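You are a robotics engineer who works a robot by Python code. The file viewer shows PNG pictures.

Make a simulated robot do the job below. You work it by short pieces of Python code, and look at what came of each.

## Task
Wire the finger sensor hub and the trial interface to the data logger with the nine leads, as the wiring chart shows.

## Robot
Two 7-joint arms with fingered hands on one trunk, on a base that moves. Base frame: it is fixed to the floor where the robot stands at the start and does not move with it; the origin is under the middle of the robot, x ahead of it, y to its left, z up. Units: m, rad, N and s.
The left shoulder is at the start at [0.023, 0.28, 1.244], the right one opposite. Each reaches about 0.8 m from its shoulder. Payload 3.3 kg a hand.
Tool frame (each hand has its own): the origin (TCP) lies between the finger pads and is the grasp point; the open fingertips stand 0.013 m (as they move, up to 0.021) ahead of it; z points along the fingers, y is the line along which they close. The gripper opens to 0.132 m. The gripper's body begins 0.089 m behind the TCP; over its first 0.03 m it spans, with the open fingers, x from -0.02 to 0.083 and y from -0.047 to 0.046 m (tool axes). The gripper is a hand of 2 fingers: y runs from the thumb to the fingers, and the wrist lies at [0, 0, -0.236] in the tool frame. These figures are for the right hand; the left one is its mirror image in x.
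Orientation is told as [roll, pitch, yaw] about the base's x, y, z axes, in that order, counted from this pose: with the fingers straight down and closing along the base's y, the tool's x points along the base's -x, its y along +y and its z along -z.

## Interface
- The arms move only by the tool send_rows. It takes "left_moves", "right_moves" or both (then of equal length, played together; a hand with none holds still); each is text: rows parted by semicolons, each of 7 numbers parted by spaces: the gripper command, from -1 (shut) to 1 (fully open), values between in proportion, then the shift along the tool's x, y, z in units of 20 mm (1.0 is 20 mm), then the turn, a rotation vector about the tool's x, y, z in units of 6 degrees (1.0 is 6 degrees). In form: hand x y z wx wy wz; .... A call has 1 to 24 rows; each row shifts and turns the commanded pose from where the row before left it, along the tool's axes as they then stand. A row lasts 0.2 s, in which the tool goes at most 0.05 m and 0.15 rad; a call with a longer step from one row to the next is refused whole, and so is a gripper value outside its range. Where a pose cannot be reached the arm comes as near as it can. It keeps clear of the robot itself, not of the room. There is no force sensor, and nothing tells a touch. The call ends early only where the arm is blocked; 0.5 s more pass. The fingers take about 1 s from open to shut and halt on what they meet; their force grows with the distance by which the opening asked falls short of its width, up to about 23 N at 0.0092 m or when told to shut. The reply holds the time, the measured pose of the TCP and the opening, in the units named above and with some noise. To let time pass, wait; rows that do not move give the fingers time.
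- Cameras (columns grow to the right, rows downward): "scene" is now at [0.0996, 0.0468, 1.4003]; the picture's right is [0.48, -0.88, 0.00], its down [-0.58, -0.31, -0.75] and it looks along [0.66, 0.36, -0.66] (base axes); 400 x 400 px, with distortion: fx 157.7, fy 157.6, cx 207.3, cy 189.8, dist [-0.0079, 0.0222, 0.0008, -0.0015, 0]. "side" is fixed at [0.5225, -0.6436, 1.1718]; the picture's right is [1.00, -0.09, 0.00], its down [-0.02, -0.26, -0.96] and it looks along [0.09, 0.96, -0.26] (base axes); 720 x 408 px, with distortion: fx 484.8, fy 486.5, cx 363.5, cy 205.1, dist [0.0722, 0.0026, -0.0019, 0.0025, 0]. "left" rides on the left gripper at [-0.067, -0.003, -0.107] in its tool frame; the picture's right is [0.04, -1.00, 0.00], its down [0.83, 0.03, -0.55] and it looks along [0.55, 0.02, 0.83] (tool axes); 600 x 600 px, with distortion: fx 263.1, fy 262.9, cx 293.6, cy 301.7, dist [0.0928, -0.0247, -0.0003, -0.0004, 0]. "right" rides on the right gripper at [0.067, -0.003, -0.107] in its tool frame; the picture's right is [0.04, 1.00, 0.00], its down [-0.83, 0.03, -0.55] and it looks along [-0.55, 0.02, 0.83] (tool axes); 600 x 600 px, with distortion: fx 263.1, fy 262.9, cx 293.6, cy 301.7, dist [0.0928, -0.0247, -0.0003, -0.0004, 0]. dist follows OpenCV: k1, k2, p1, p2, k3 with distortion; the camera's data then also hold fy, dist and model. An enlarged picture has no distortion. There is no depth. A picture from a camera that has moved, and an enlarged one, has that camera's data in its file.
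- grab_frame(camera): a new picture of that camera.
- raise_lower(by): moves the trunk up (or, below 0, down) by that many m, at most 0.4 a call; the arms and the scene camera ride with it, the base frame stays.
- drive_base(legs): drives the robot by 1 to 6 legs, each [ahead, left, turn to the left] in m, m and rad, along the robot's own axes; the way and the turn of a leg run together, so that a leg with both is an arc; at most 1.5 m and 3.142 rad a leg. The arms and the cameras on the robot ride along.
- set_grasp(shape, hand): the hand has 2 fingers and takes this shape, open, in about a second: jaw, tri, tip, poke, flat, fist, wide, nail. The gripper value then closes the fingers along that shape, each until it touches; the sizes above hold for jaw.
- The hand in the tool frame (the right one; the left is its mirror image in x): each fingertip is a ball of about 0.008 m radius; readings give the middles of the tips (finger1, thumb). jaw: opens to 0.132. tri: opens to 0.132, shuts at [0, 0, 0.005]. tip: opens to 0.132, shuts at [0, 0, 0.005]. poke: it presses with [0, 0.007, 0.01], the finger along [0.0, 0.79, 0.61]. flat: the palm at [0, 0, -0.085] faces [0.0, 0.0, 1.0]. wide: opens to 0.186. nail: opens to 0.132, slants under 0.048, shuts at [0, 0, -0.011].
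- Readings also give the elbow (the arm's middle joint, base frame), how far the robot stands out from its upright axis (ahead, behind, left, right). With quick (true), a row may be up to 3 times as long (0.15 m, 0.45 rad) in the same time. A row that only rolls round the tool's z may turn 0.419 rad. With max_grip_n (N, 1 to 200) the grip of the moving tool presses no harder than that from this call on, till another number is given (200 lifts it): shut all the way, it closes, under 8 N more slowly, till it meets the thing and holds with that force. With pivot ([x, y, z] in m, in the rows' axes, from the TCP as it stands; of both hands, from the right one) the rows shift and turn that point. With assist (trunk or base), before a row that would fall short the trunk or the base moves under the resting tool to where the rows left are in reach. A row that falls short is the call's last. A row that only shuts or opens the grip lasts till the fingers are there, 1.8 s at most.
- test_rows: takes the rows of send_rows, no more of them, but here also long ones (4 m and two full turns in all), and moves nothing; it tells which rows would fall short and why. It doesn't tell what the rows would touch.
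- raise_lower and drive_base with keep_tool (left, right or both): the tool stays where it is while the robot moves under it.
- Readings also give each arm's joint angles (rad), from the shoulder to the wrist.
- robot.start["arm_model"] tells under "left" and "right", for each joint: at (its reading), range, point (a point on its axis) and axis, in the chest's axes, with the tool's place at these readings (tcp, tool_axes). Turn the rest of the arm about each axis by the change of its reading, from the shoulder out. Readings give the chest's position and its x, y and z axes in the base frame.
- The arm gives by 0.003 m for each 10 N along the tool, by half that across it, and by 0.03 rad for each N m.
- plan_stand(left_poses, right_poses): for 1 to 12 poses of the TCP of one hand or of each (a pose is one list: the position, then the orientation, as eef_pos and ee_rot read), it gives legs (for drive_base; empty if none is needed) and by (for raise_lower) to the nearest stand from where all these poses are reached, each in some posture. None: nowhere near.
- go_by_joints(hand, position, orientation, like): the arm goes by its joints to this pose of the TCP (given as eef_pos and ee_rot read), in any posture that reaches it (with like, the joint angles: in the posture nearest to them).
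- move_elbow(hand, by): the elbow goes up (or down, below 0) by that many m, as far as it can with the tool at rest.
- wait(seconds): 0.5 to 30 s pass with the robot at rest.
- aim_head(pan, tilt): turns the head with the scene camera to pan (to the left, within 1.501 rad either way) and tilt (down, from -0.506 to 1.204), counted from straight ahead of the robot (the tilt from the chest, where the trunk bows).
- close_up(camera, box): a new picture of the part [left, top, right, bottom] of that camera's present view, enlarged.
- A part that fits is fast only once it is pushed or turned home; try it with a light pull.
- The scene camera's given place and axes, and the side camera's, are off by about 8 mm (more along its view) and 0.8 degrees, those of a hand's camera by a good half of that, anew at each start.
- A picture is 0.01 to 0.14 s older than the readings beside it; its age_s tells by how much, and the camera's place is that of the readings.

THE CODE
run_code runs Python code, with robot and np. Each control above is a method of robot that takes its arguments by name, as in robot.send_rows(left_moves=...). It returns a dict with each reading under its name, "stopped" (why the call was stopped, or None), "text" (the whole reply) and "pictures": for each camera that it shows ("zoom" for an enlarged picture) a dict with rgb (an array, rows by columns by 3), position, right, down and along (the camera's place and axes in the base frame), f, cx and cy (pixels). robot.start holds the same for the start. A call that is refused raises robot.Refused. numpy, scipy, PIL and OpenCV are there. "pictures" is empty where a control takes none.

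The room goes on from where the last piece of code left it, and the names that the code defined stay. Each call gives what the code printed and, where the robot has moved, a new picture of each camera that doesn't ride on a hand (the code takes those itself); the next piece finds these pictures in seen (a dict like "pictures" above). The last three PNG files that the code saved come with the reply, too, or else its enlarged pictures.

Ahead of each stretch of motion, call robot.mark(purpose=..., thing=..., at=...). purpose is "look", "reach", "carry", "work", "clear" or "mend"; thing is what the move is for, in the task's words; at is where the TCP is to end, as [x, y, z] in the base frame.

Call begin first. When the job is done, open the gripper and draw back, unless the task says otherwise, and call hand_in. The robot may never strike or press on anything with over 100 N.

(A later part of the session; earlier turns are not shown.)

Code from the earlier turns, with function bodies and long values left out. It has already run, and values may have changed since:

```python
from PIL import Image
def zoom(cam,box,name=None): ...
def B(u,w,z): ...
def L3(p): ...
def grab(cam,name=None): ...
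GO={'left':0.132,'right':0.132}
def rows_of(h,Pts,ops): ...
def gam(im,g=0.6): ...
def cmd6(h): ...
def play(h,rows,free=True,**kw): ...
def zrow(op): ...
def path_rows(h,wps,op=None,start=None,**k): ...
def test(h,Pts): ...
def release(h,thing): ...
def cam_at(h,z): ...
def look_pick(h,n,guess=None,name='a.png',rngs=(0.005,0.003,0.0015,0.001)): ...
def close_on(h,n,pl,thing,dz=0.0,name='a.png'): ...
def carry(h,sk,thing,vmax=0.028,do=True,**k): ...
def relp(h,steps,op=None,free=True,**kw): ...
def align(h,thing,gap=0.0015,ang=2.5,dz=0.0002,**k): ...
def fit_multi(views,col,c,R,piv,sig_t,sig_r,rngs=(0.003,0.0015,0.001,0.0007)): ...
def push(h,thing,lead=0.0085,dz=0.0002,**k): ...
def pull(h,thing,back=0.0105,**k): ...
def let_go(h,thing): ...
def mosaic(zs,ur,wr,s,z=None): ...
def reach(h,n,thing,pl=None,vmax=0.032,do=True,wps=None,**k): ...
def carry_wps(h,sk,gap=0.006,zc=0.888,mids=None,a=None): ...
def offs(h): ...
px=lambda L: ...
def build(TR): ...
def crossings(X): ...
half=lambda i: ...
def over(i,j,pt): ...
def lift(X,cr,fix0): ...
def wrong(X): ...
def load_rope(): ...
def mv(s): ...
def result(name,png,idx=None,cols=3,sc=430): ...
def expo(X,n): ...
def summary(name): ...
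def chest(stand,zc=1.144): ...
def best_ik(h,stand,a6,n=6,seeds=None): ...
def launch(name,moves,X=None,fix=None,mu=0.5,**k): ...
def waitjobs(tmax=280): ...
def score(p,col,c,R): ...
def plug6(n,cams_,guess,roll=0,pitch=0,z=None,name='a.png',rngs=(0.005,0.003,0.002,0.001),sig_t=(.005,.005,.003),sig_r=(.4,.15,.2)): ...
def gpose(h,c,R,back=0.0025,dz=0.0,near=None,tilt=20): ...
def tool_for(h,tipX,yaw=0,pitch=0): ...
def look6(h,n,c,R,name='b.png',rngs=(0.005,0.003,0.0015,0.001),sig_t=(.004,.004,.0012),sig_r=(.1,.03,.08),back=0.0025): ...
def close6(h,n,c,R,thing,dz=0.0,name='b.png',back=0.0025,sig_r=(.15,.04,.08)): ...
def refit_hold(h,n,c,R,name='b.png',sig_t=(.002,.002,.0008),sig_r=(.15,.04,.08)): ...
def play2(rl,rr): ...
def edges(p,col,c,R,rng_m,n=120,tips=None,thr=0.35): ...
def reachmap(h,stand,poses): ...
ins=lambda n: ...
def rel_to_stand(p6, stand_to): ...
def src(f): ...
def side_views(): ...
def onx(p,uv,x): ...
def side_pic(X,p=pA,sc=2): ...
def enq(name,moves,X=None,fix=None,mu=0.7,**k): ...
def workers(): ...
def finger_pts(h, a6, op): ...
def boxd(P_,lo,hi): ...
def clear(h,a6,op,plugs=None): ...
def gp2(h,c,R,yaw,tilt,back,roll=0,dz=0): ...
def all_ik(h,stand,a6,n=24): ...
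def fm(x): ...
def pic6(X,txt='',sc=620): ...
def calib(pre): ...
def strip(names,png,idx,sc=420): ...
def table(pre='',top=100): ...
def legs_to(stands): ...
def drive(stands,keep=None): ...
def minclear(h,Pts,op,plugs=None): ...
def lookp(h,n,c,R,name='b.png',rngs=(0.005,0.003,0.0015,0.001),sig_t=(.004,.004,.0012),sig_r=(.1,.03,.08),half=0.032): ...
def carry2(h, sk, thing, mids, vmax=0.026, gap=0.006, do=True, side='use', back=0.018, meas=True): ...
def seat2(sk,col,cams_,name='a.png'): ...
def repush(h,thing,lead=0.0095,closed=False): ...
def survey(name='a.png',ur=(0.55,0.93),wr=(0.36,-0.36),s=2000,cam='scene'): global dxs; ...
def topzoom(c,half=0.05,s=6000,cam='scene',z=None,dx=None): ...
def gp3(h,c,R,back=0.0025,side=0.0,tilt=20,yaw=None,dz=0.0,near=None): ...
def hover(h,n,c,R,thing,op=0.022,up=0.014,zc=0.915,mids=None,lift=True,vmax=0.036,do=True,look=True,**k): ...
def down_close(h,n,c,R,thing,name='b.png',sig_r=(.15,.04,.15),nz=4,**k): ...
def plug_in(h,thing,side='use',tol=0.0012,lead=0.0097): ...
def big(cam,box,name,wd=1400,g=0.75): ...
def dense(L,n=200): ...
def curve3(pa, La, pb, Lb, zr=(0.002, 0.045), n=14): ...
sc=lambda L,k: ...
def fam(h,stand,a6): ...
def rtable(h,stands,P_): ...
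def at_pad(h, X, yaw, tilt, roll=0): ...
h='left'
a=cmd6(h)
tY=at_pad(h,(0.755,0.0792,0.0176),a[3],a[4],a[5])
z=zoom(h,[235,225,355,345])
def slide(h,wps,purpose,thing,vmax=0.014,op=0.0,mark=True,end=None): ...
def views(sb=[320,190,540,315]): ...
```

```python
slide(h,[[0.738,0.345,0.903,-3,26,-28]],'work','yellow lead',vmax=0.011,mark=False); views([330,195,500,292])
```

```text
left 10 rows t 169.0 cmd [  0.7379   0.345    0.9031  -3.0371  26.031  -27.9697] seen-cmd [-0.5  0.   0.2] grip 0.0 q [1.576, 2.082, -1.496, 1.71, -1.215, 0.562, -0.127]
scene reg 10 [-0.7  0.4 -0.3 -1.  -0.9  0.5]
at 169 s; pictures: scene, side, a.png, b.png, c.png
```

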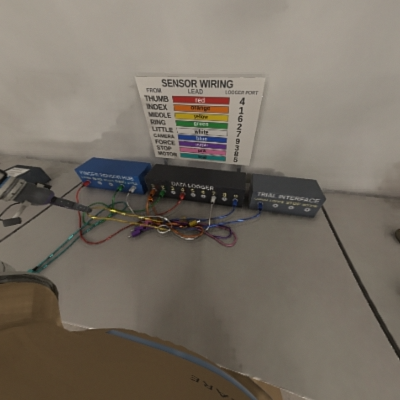

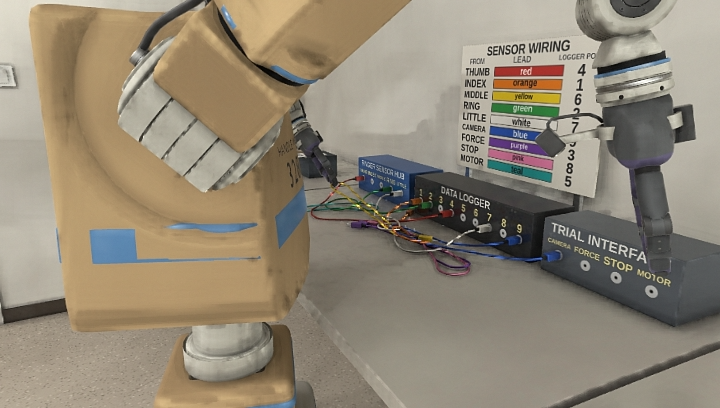

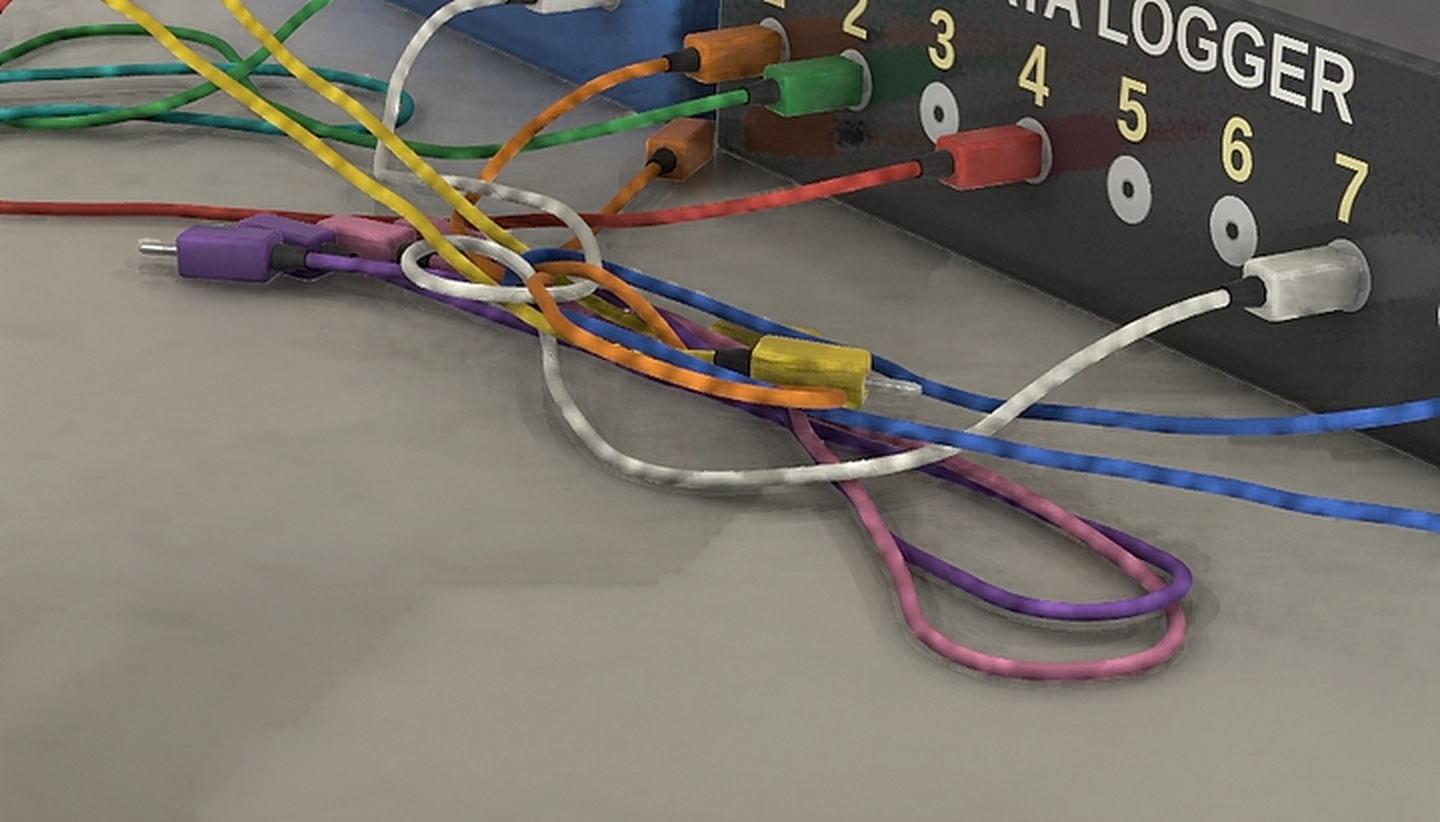

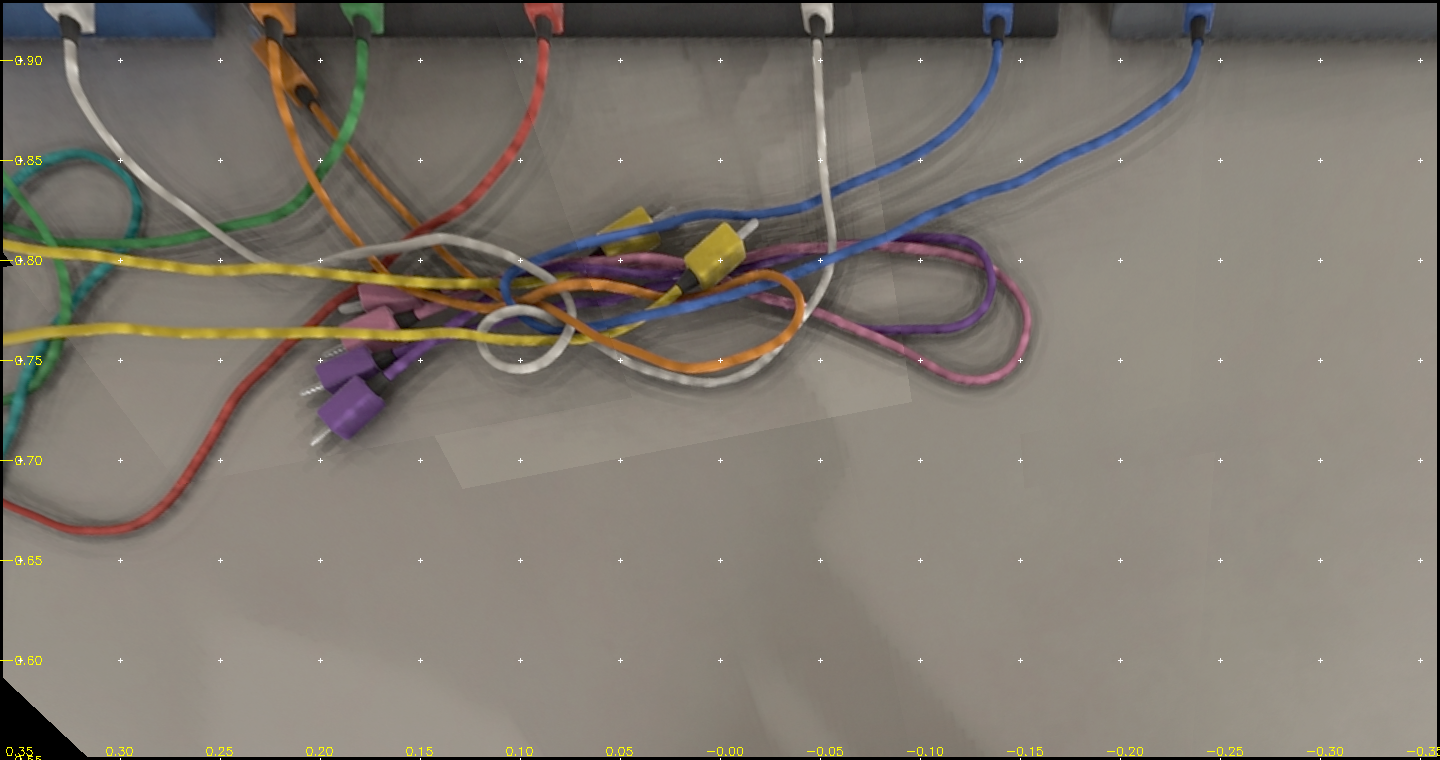

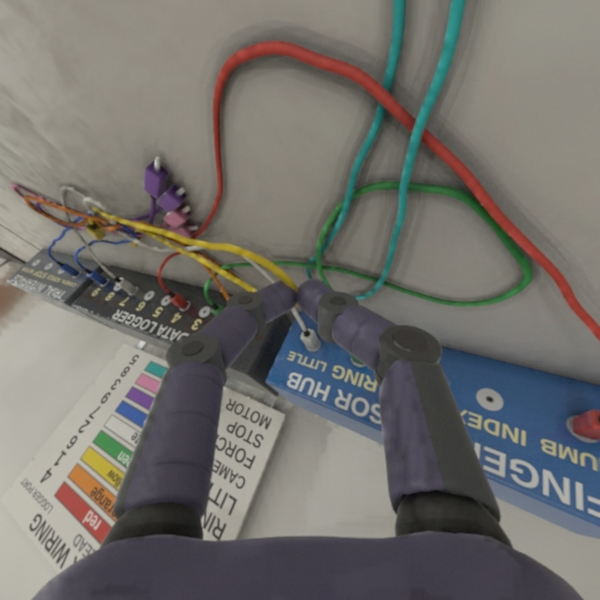

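```python
slide(h,[[0.735,0.41,0.917,-3,28,-27]],'work','yellow lead',vmax=0.010,mark=False); views([330,190,470,270])
```

```text
left 8 rows t 170.9 cmd [  0.7352   0.4101   0.9166  -3.1511  27.9935 -26.9512] seen-cmd [ 0.7  0.4 -1.5] grip 0.0 q [1.321, 2.03, -1.389, 1.381, -1.22, 0.752, -0.384]
scene reg 10 [-0.6  0.3 -0.3 -0.9 -1.1  0.6]
at 171 s; pictures: scene, side, a.png, b.png, c.png
```

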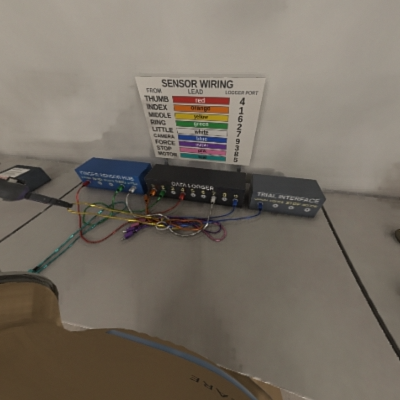

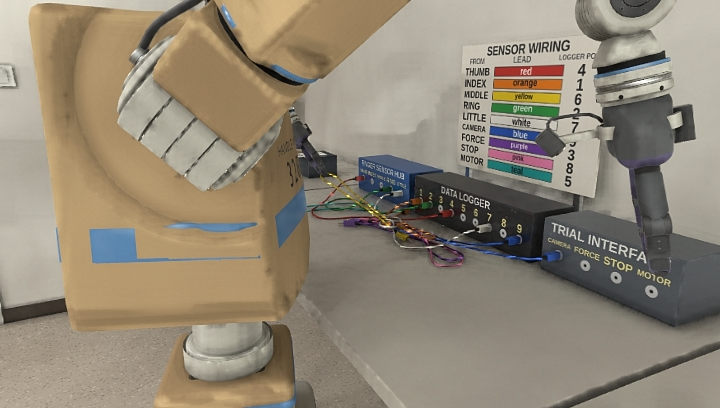

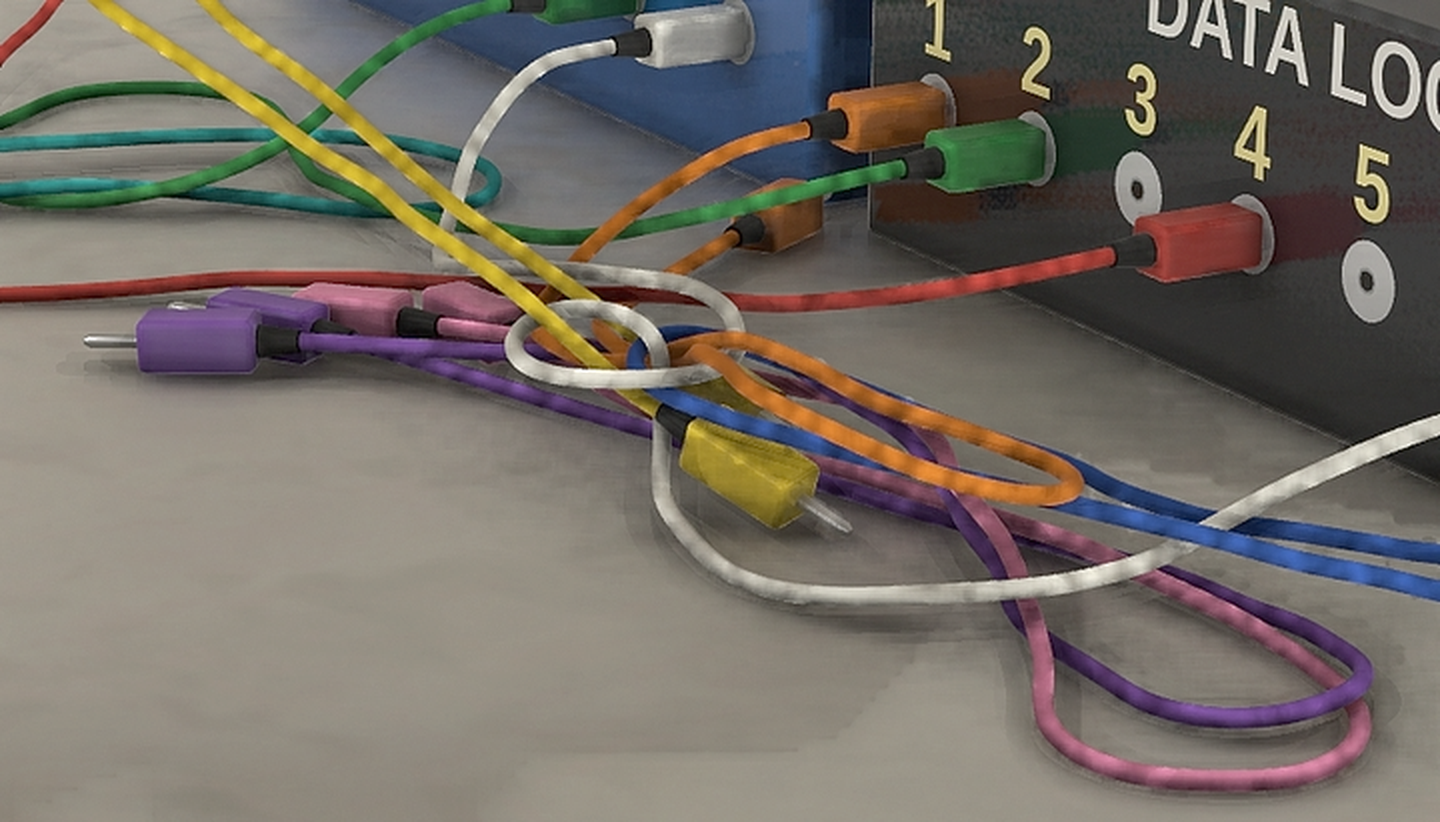

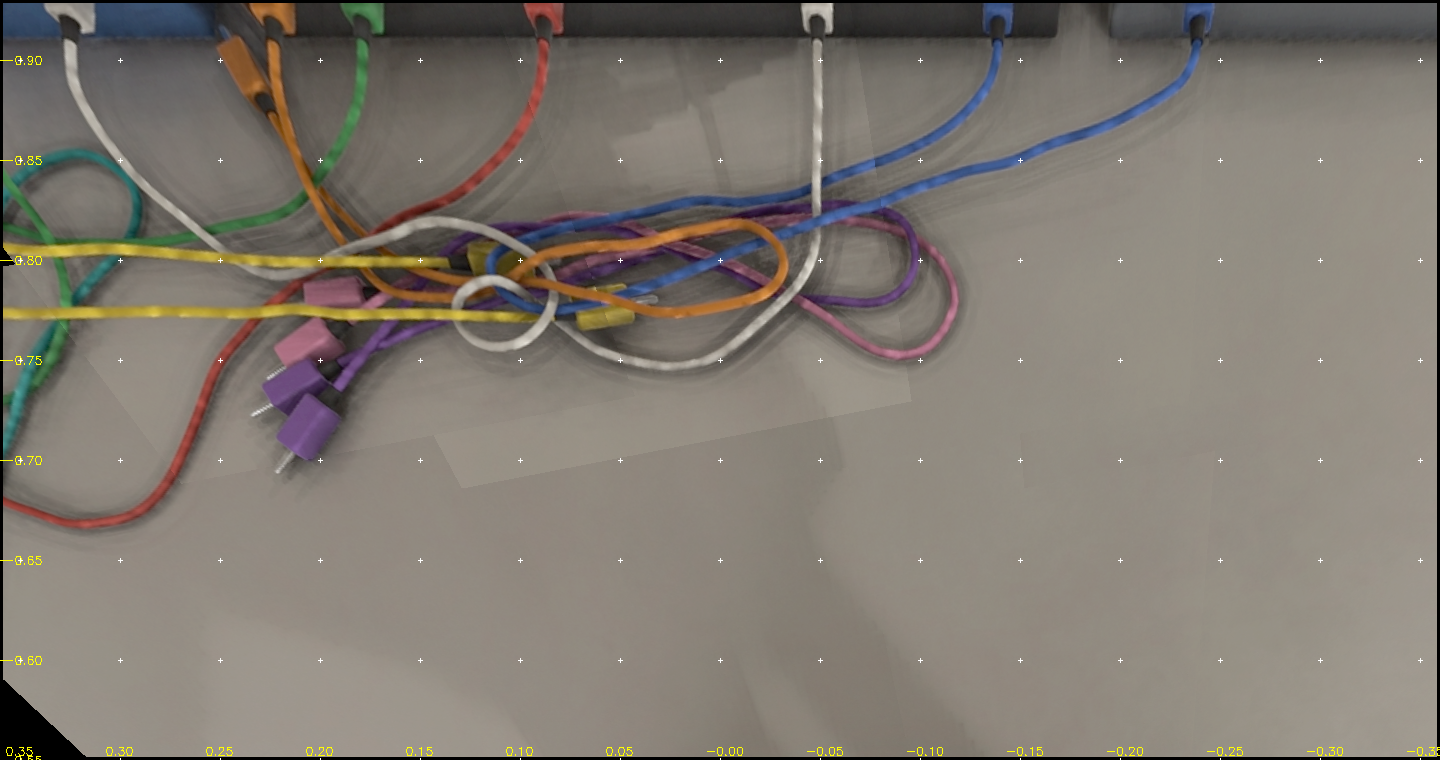

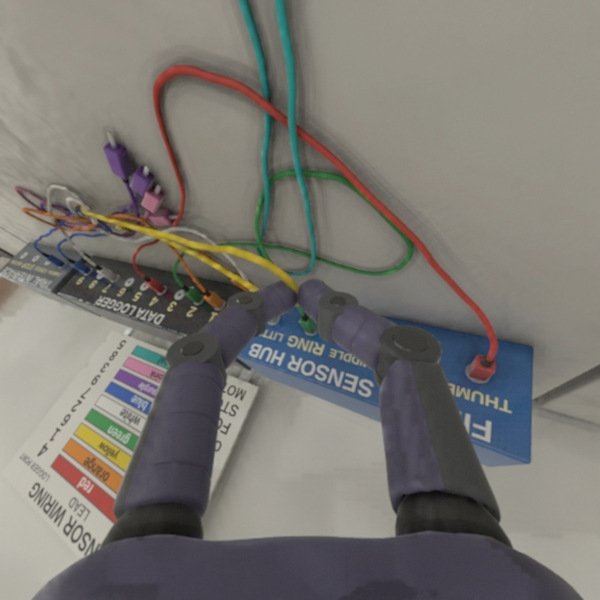

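```python
slide(h,[[0.732,0.47,0.93,-3,30,-24]],'work','yellow lead',vmax=0.010,mark=False); views([320,180,460,260])
```

```text
left 8 rows t 172.8 cmd [  0.7324   0.47     0.9301  -3.0589  30.0658 -24.0412] seen-cmd [1.2 0.  0.3] grip 0.0 q [1.026, 1.967, -1.29, 1.054, -1.206, 0.956, -0.59]
scene reg 10 [-0.5  0.4 -0.4 -0.9 -1.2  0.6]
at 173 s; pictures: scene, side, a.png, b.png, c.png
```

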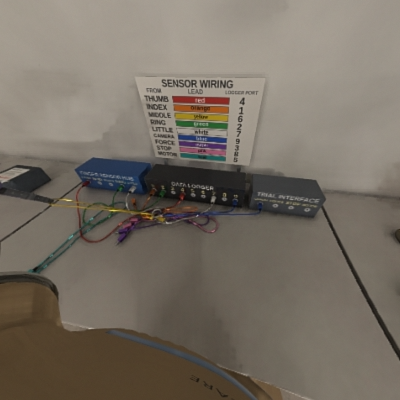

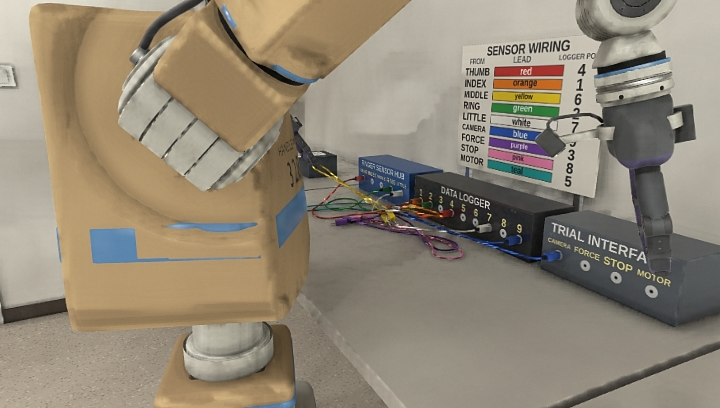

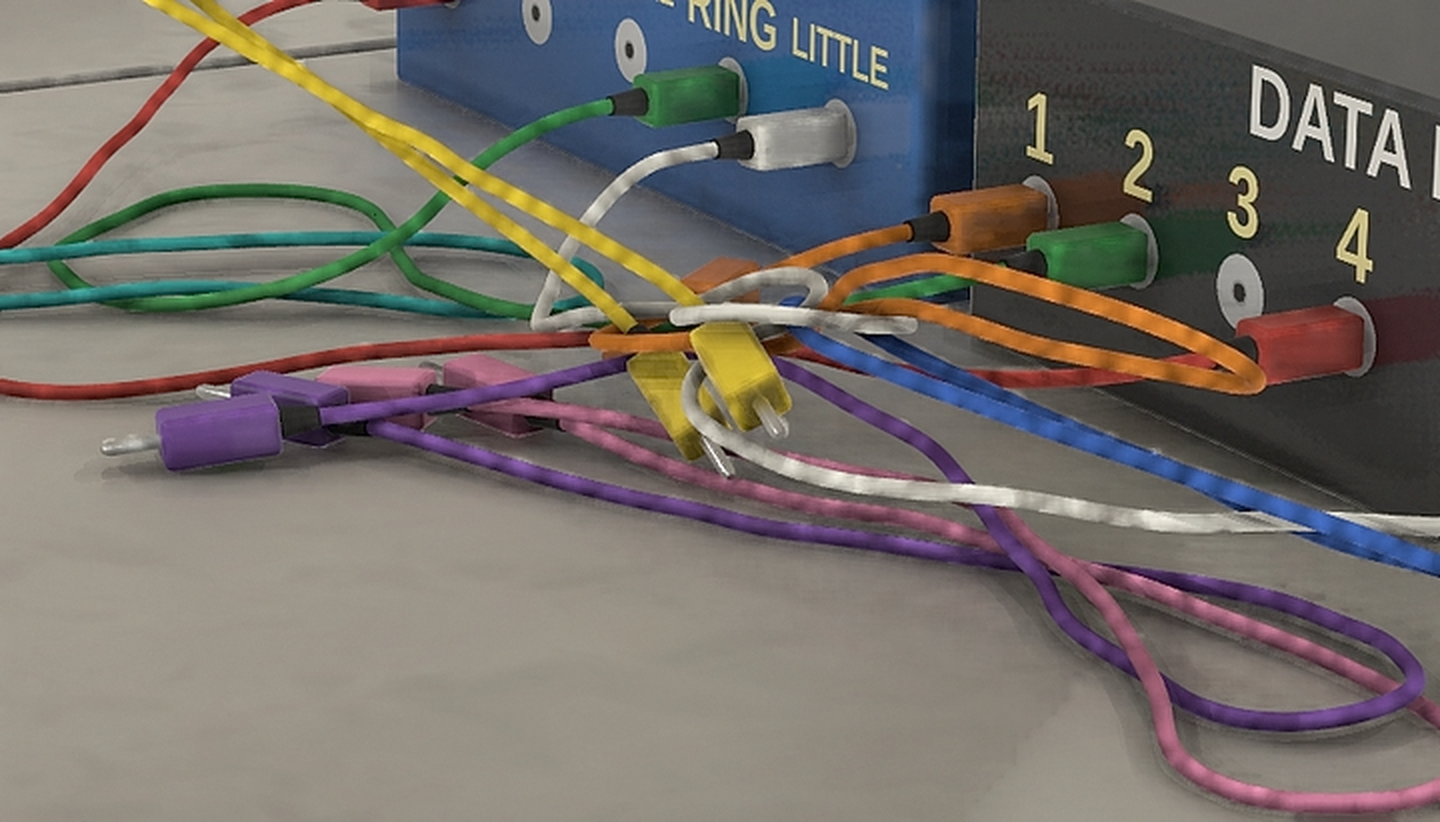

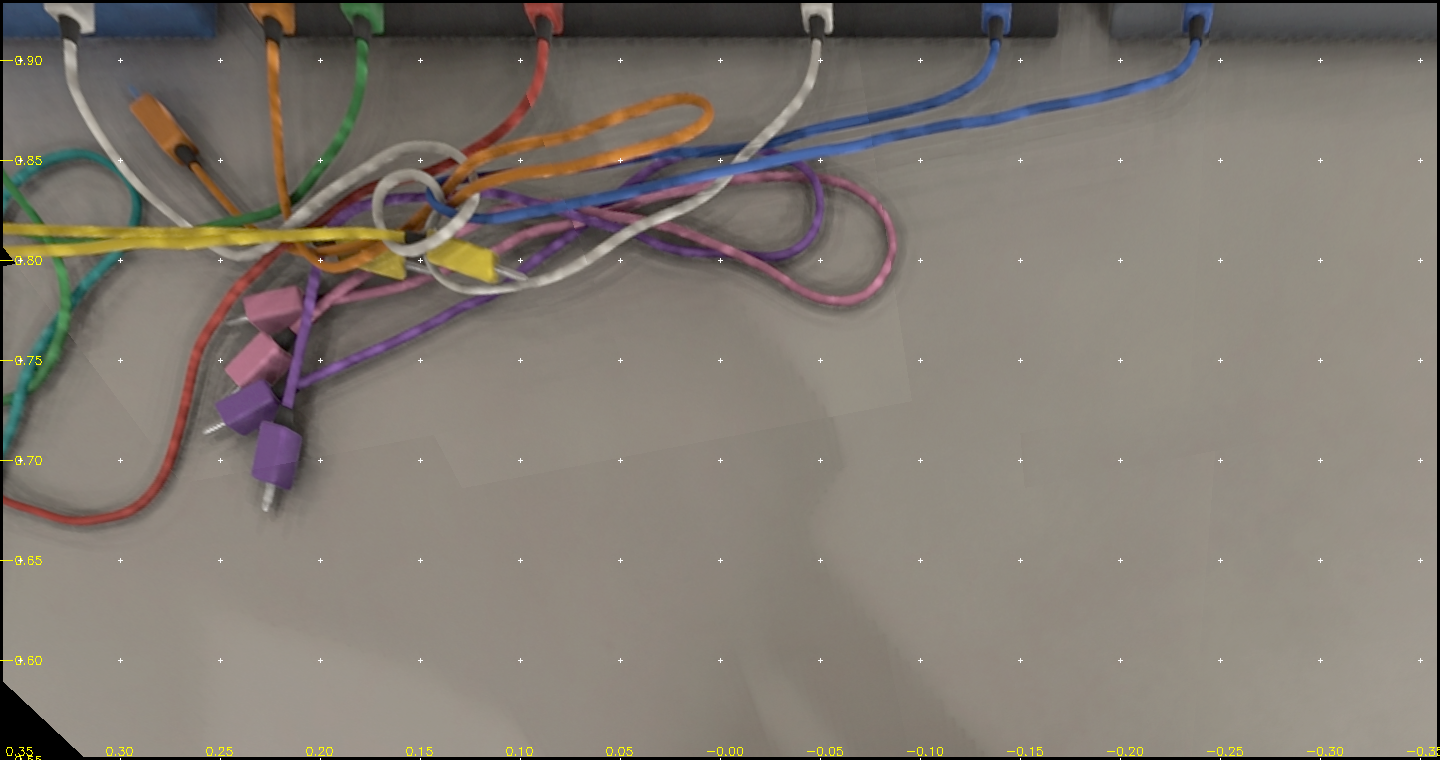

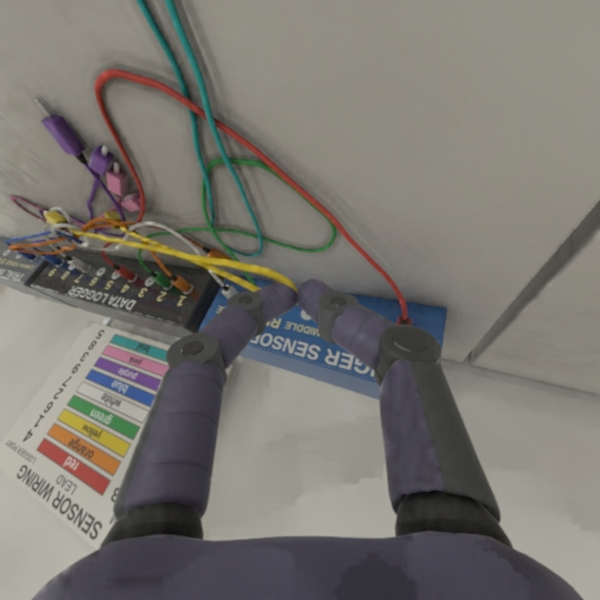

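```python
import inspect
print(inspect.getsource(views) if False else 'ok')
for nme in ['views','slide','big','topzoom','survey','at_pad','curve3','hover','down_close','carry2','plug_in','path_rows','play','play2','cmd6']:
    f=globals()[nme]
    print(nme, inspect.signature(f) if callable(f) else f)
r=robot.grab_frame(camera='side')
from PIL import Image
Image.fromarray(r['pictures']['side']['rgb']).resize((1440,816),Image.LANCZOS).save('a.png')
r=robot.grab_frame(camera='scene')
Image.fromarray(r['pictures']['scene']['rgb']).resize((1000,1000),Image.LANCZOS).save('b.png')
r=robot.grab_frame(camera='left')
Image.fromarray(r['pictures']['left']['rgb']).resize((1000,1000),Image.LANCZOS).save('c.png')
print(r['text'])
```

```text
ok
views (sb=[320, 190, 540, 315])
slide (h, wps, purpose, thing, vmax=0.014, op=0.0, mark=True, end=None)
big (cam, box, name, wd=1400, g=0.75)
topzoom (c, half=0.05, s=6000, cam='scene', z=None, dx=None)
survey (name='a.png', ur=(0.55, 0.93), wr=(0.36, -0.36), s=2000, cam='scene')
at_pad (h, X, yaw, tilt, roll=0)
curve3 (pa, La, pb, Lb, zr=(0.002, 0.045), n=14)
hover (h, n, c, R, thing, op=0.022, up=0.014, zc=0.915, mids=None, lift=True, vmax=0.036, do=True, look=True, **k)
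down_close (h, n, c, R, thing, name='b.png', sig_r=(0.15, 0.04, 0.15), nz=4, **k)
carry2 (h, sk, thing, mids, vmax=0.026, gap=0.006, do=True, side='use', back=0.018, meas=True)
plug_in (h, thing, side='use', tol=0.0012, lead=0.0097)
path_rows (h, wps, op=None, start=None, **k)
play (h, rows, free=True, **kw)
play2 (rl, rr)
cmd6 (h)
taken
at 173 s; pictures: a.png, b.png, c.png
```

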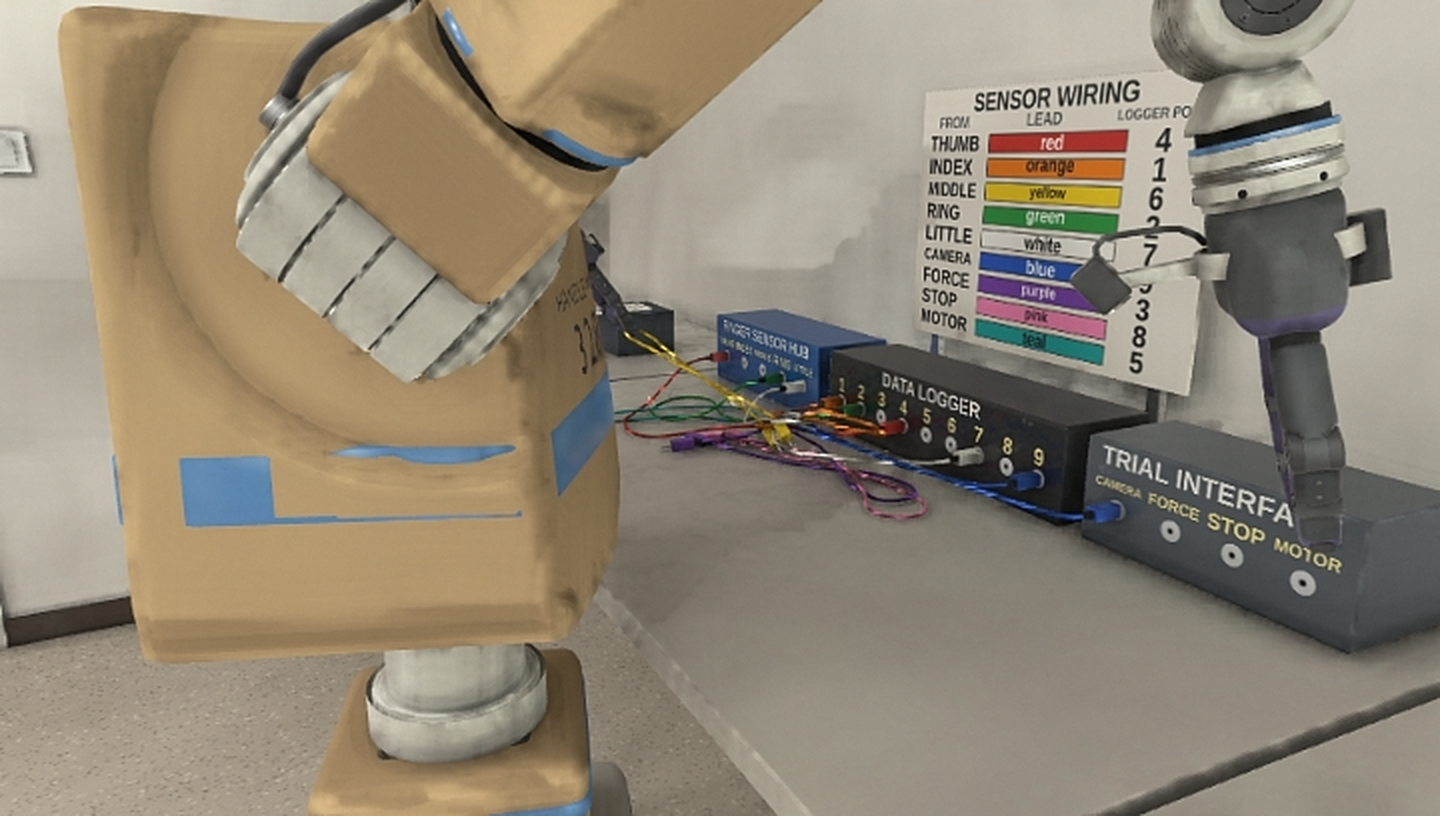

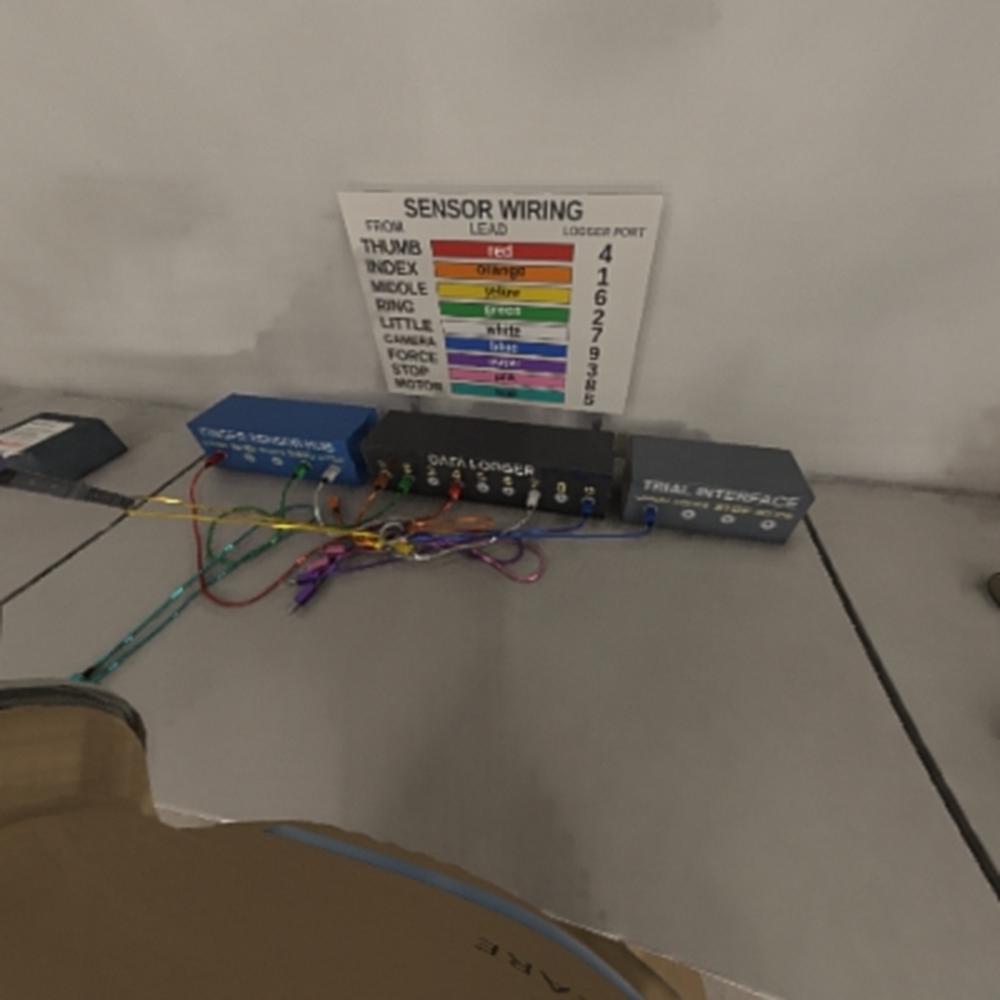

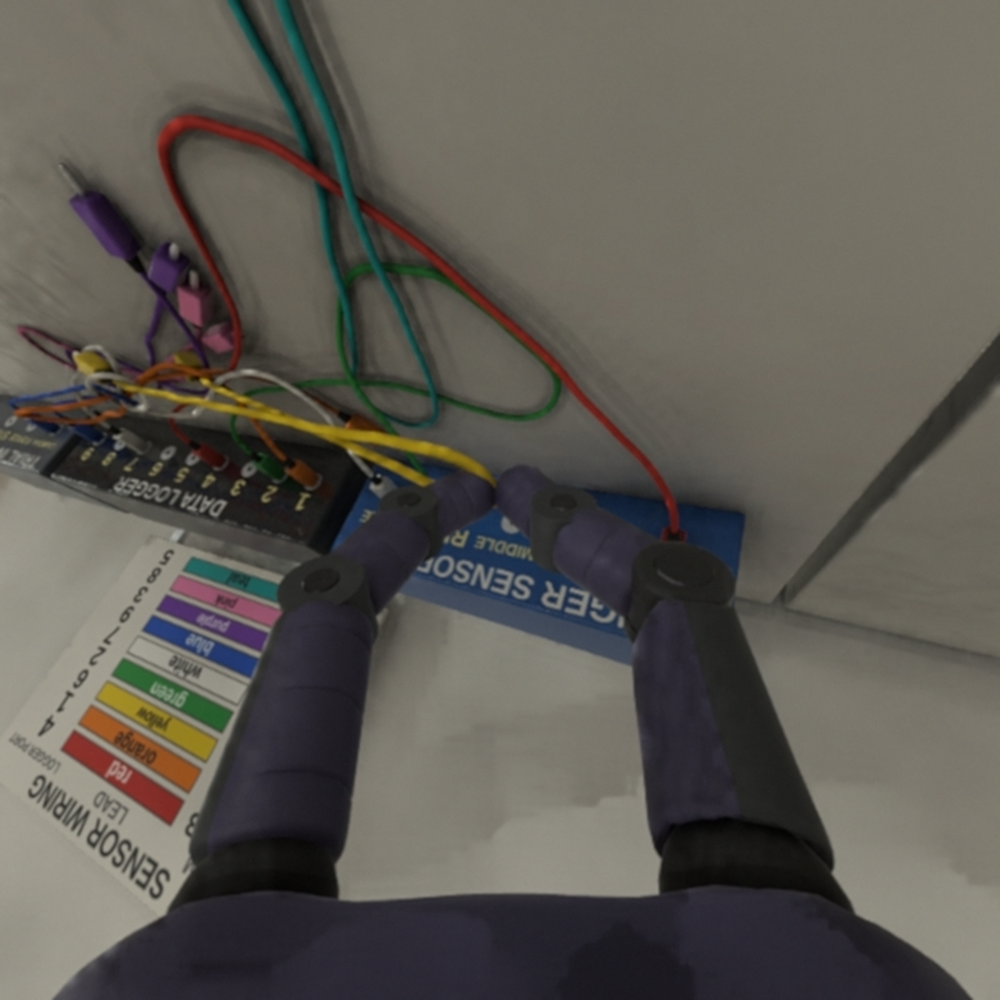

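```python
big('side',[355,185,445,245],'a.png')
big('scene',[120,190,200,240],'b.png')
big('left',[0,170,170,300],'c.png')
```

```text
at 173 s; pictures: a.png, b.png, c.png
```

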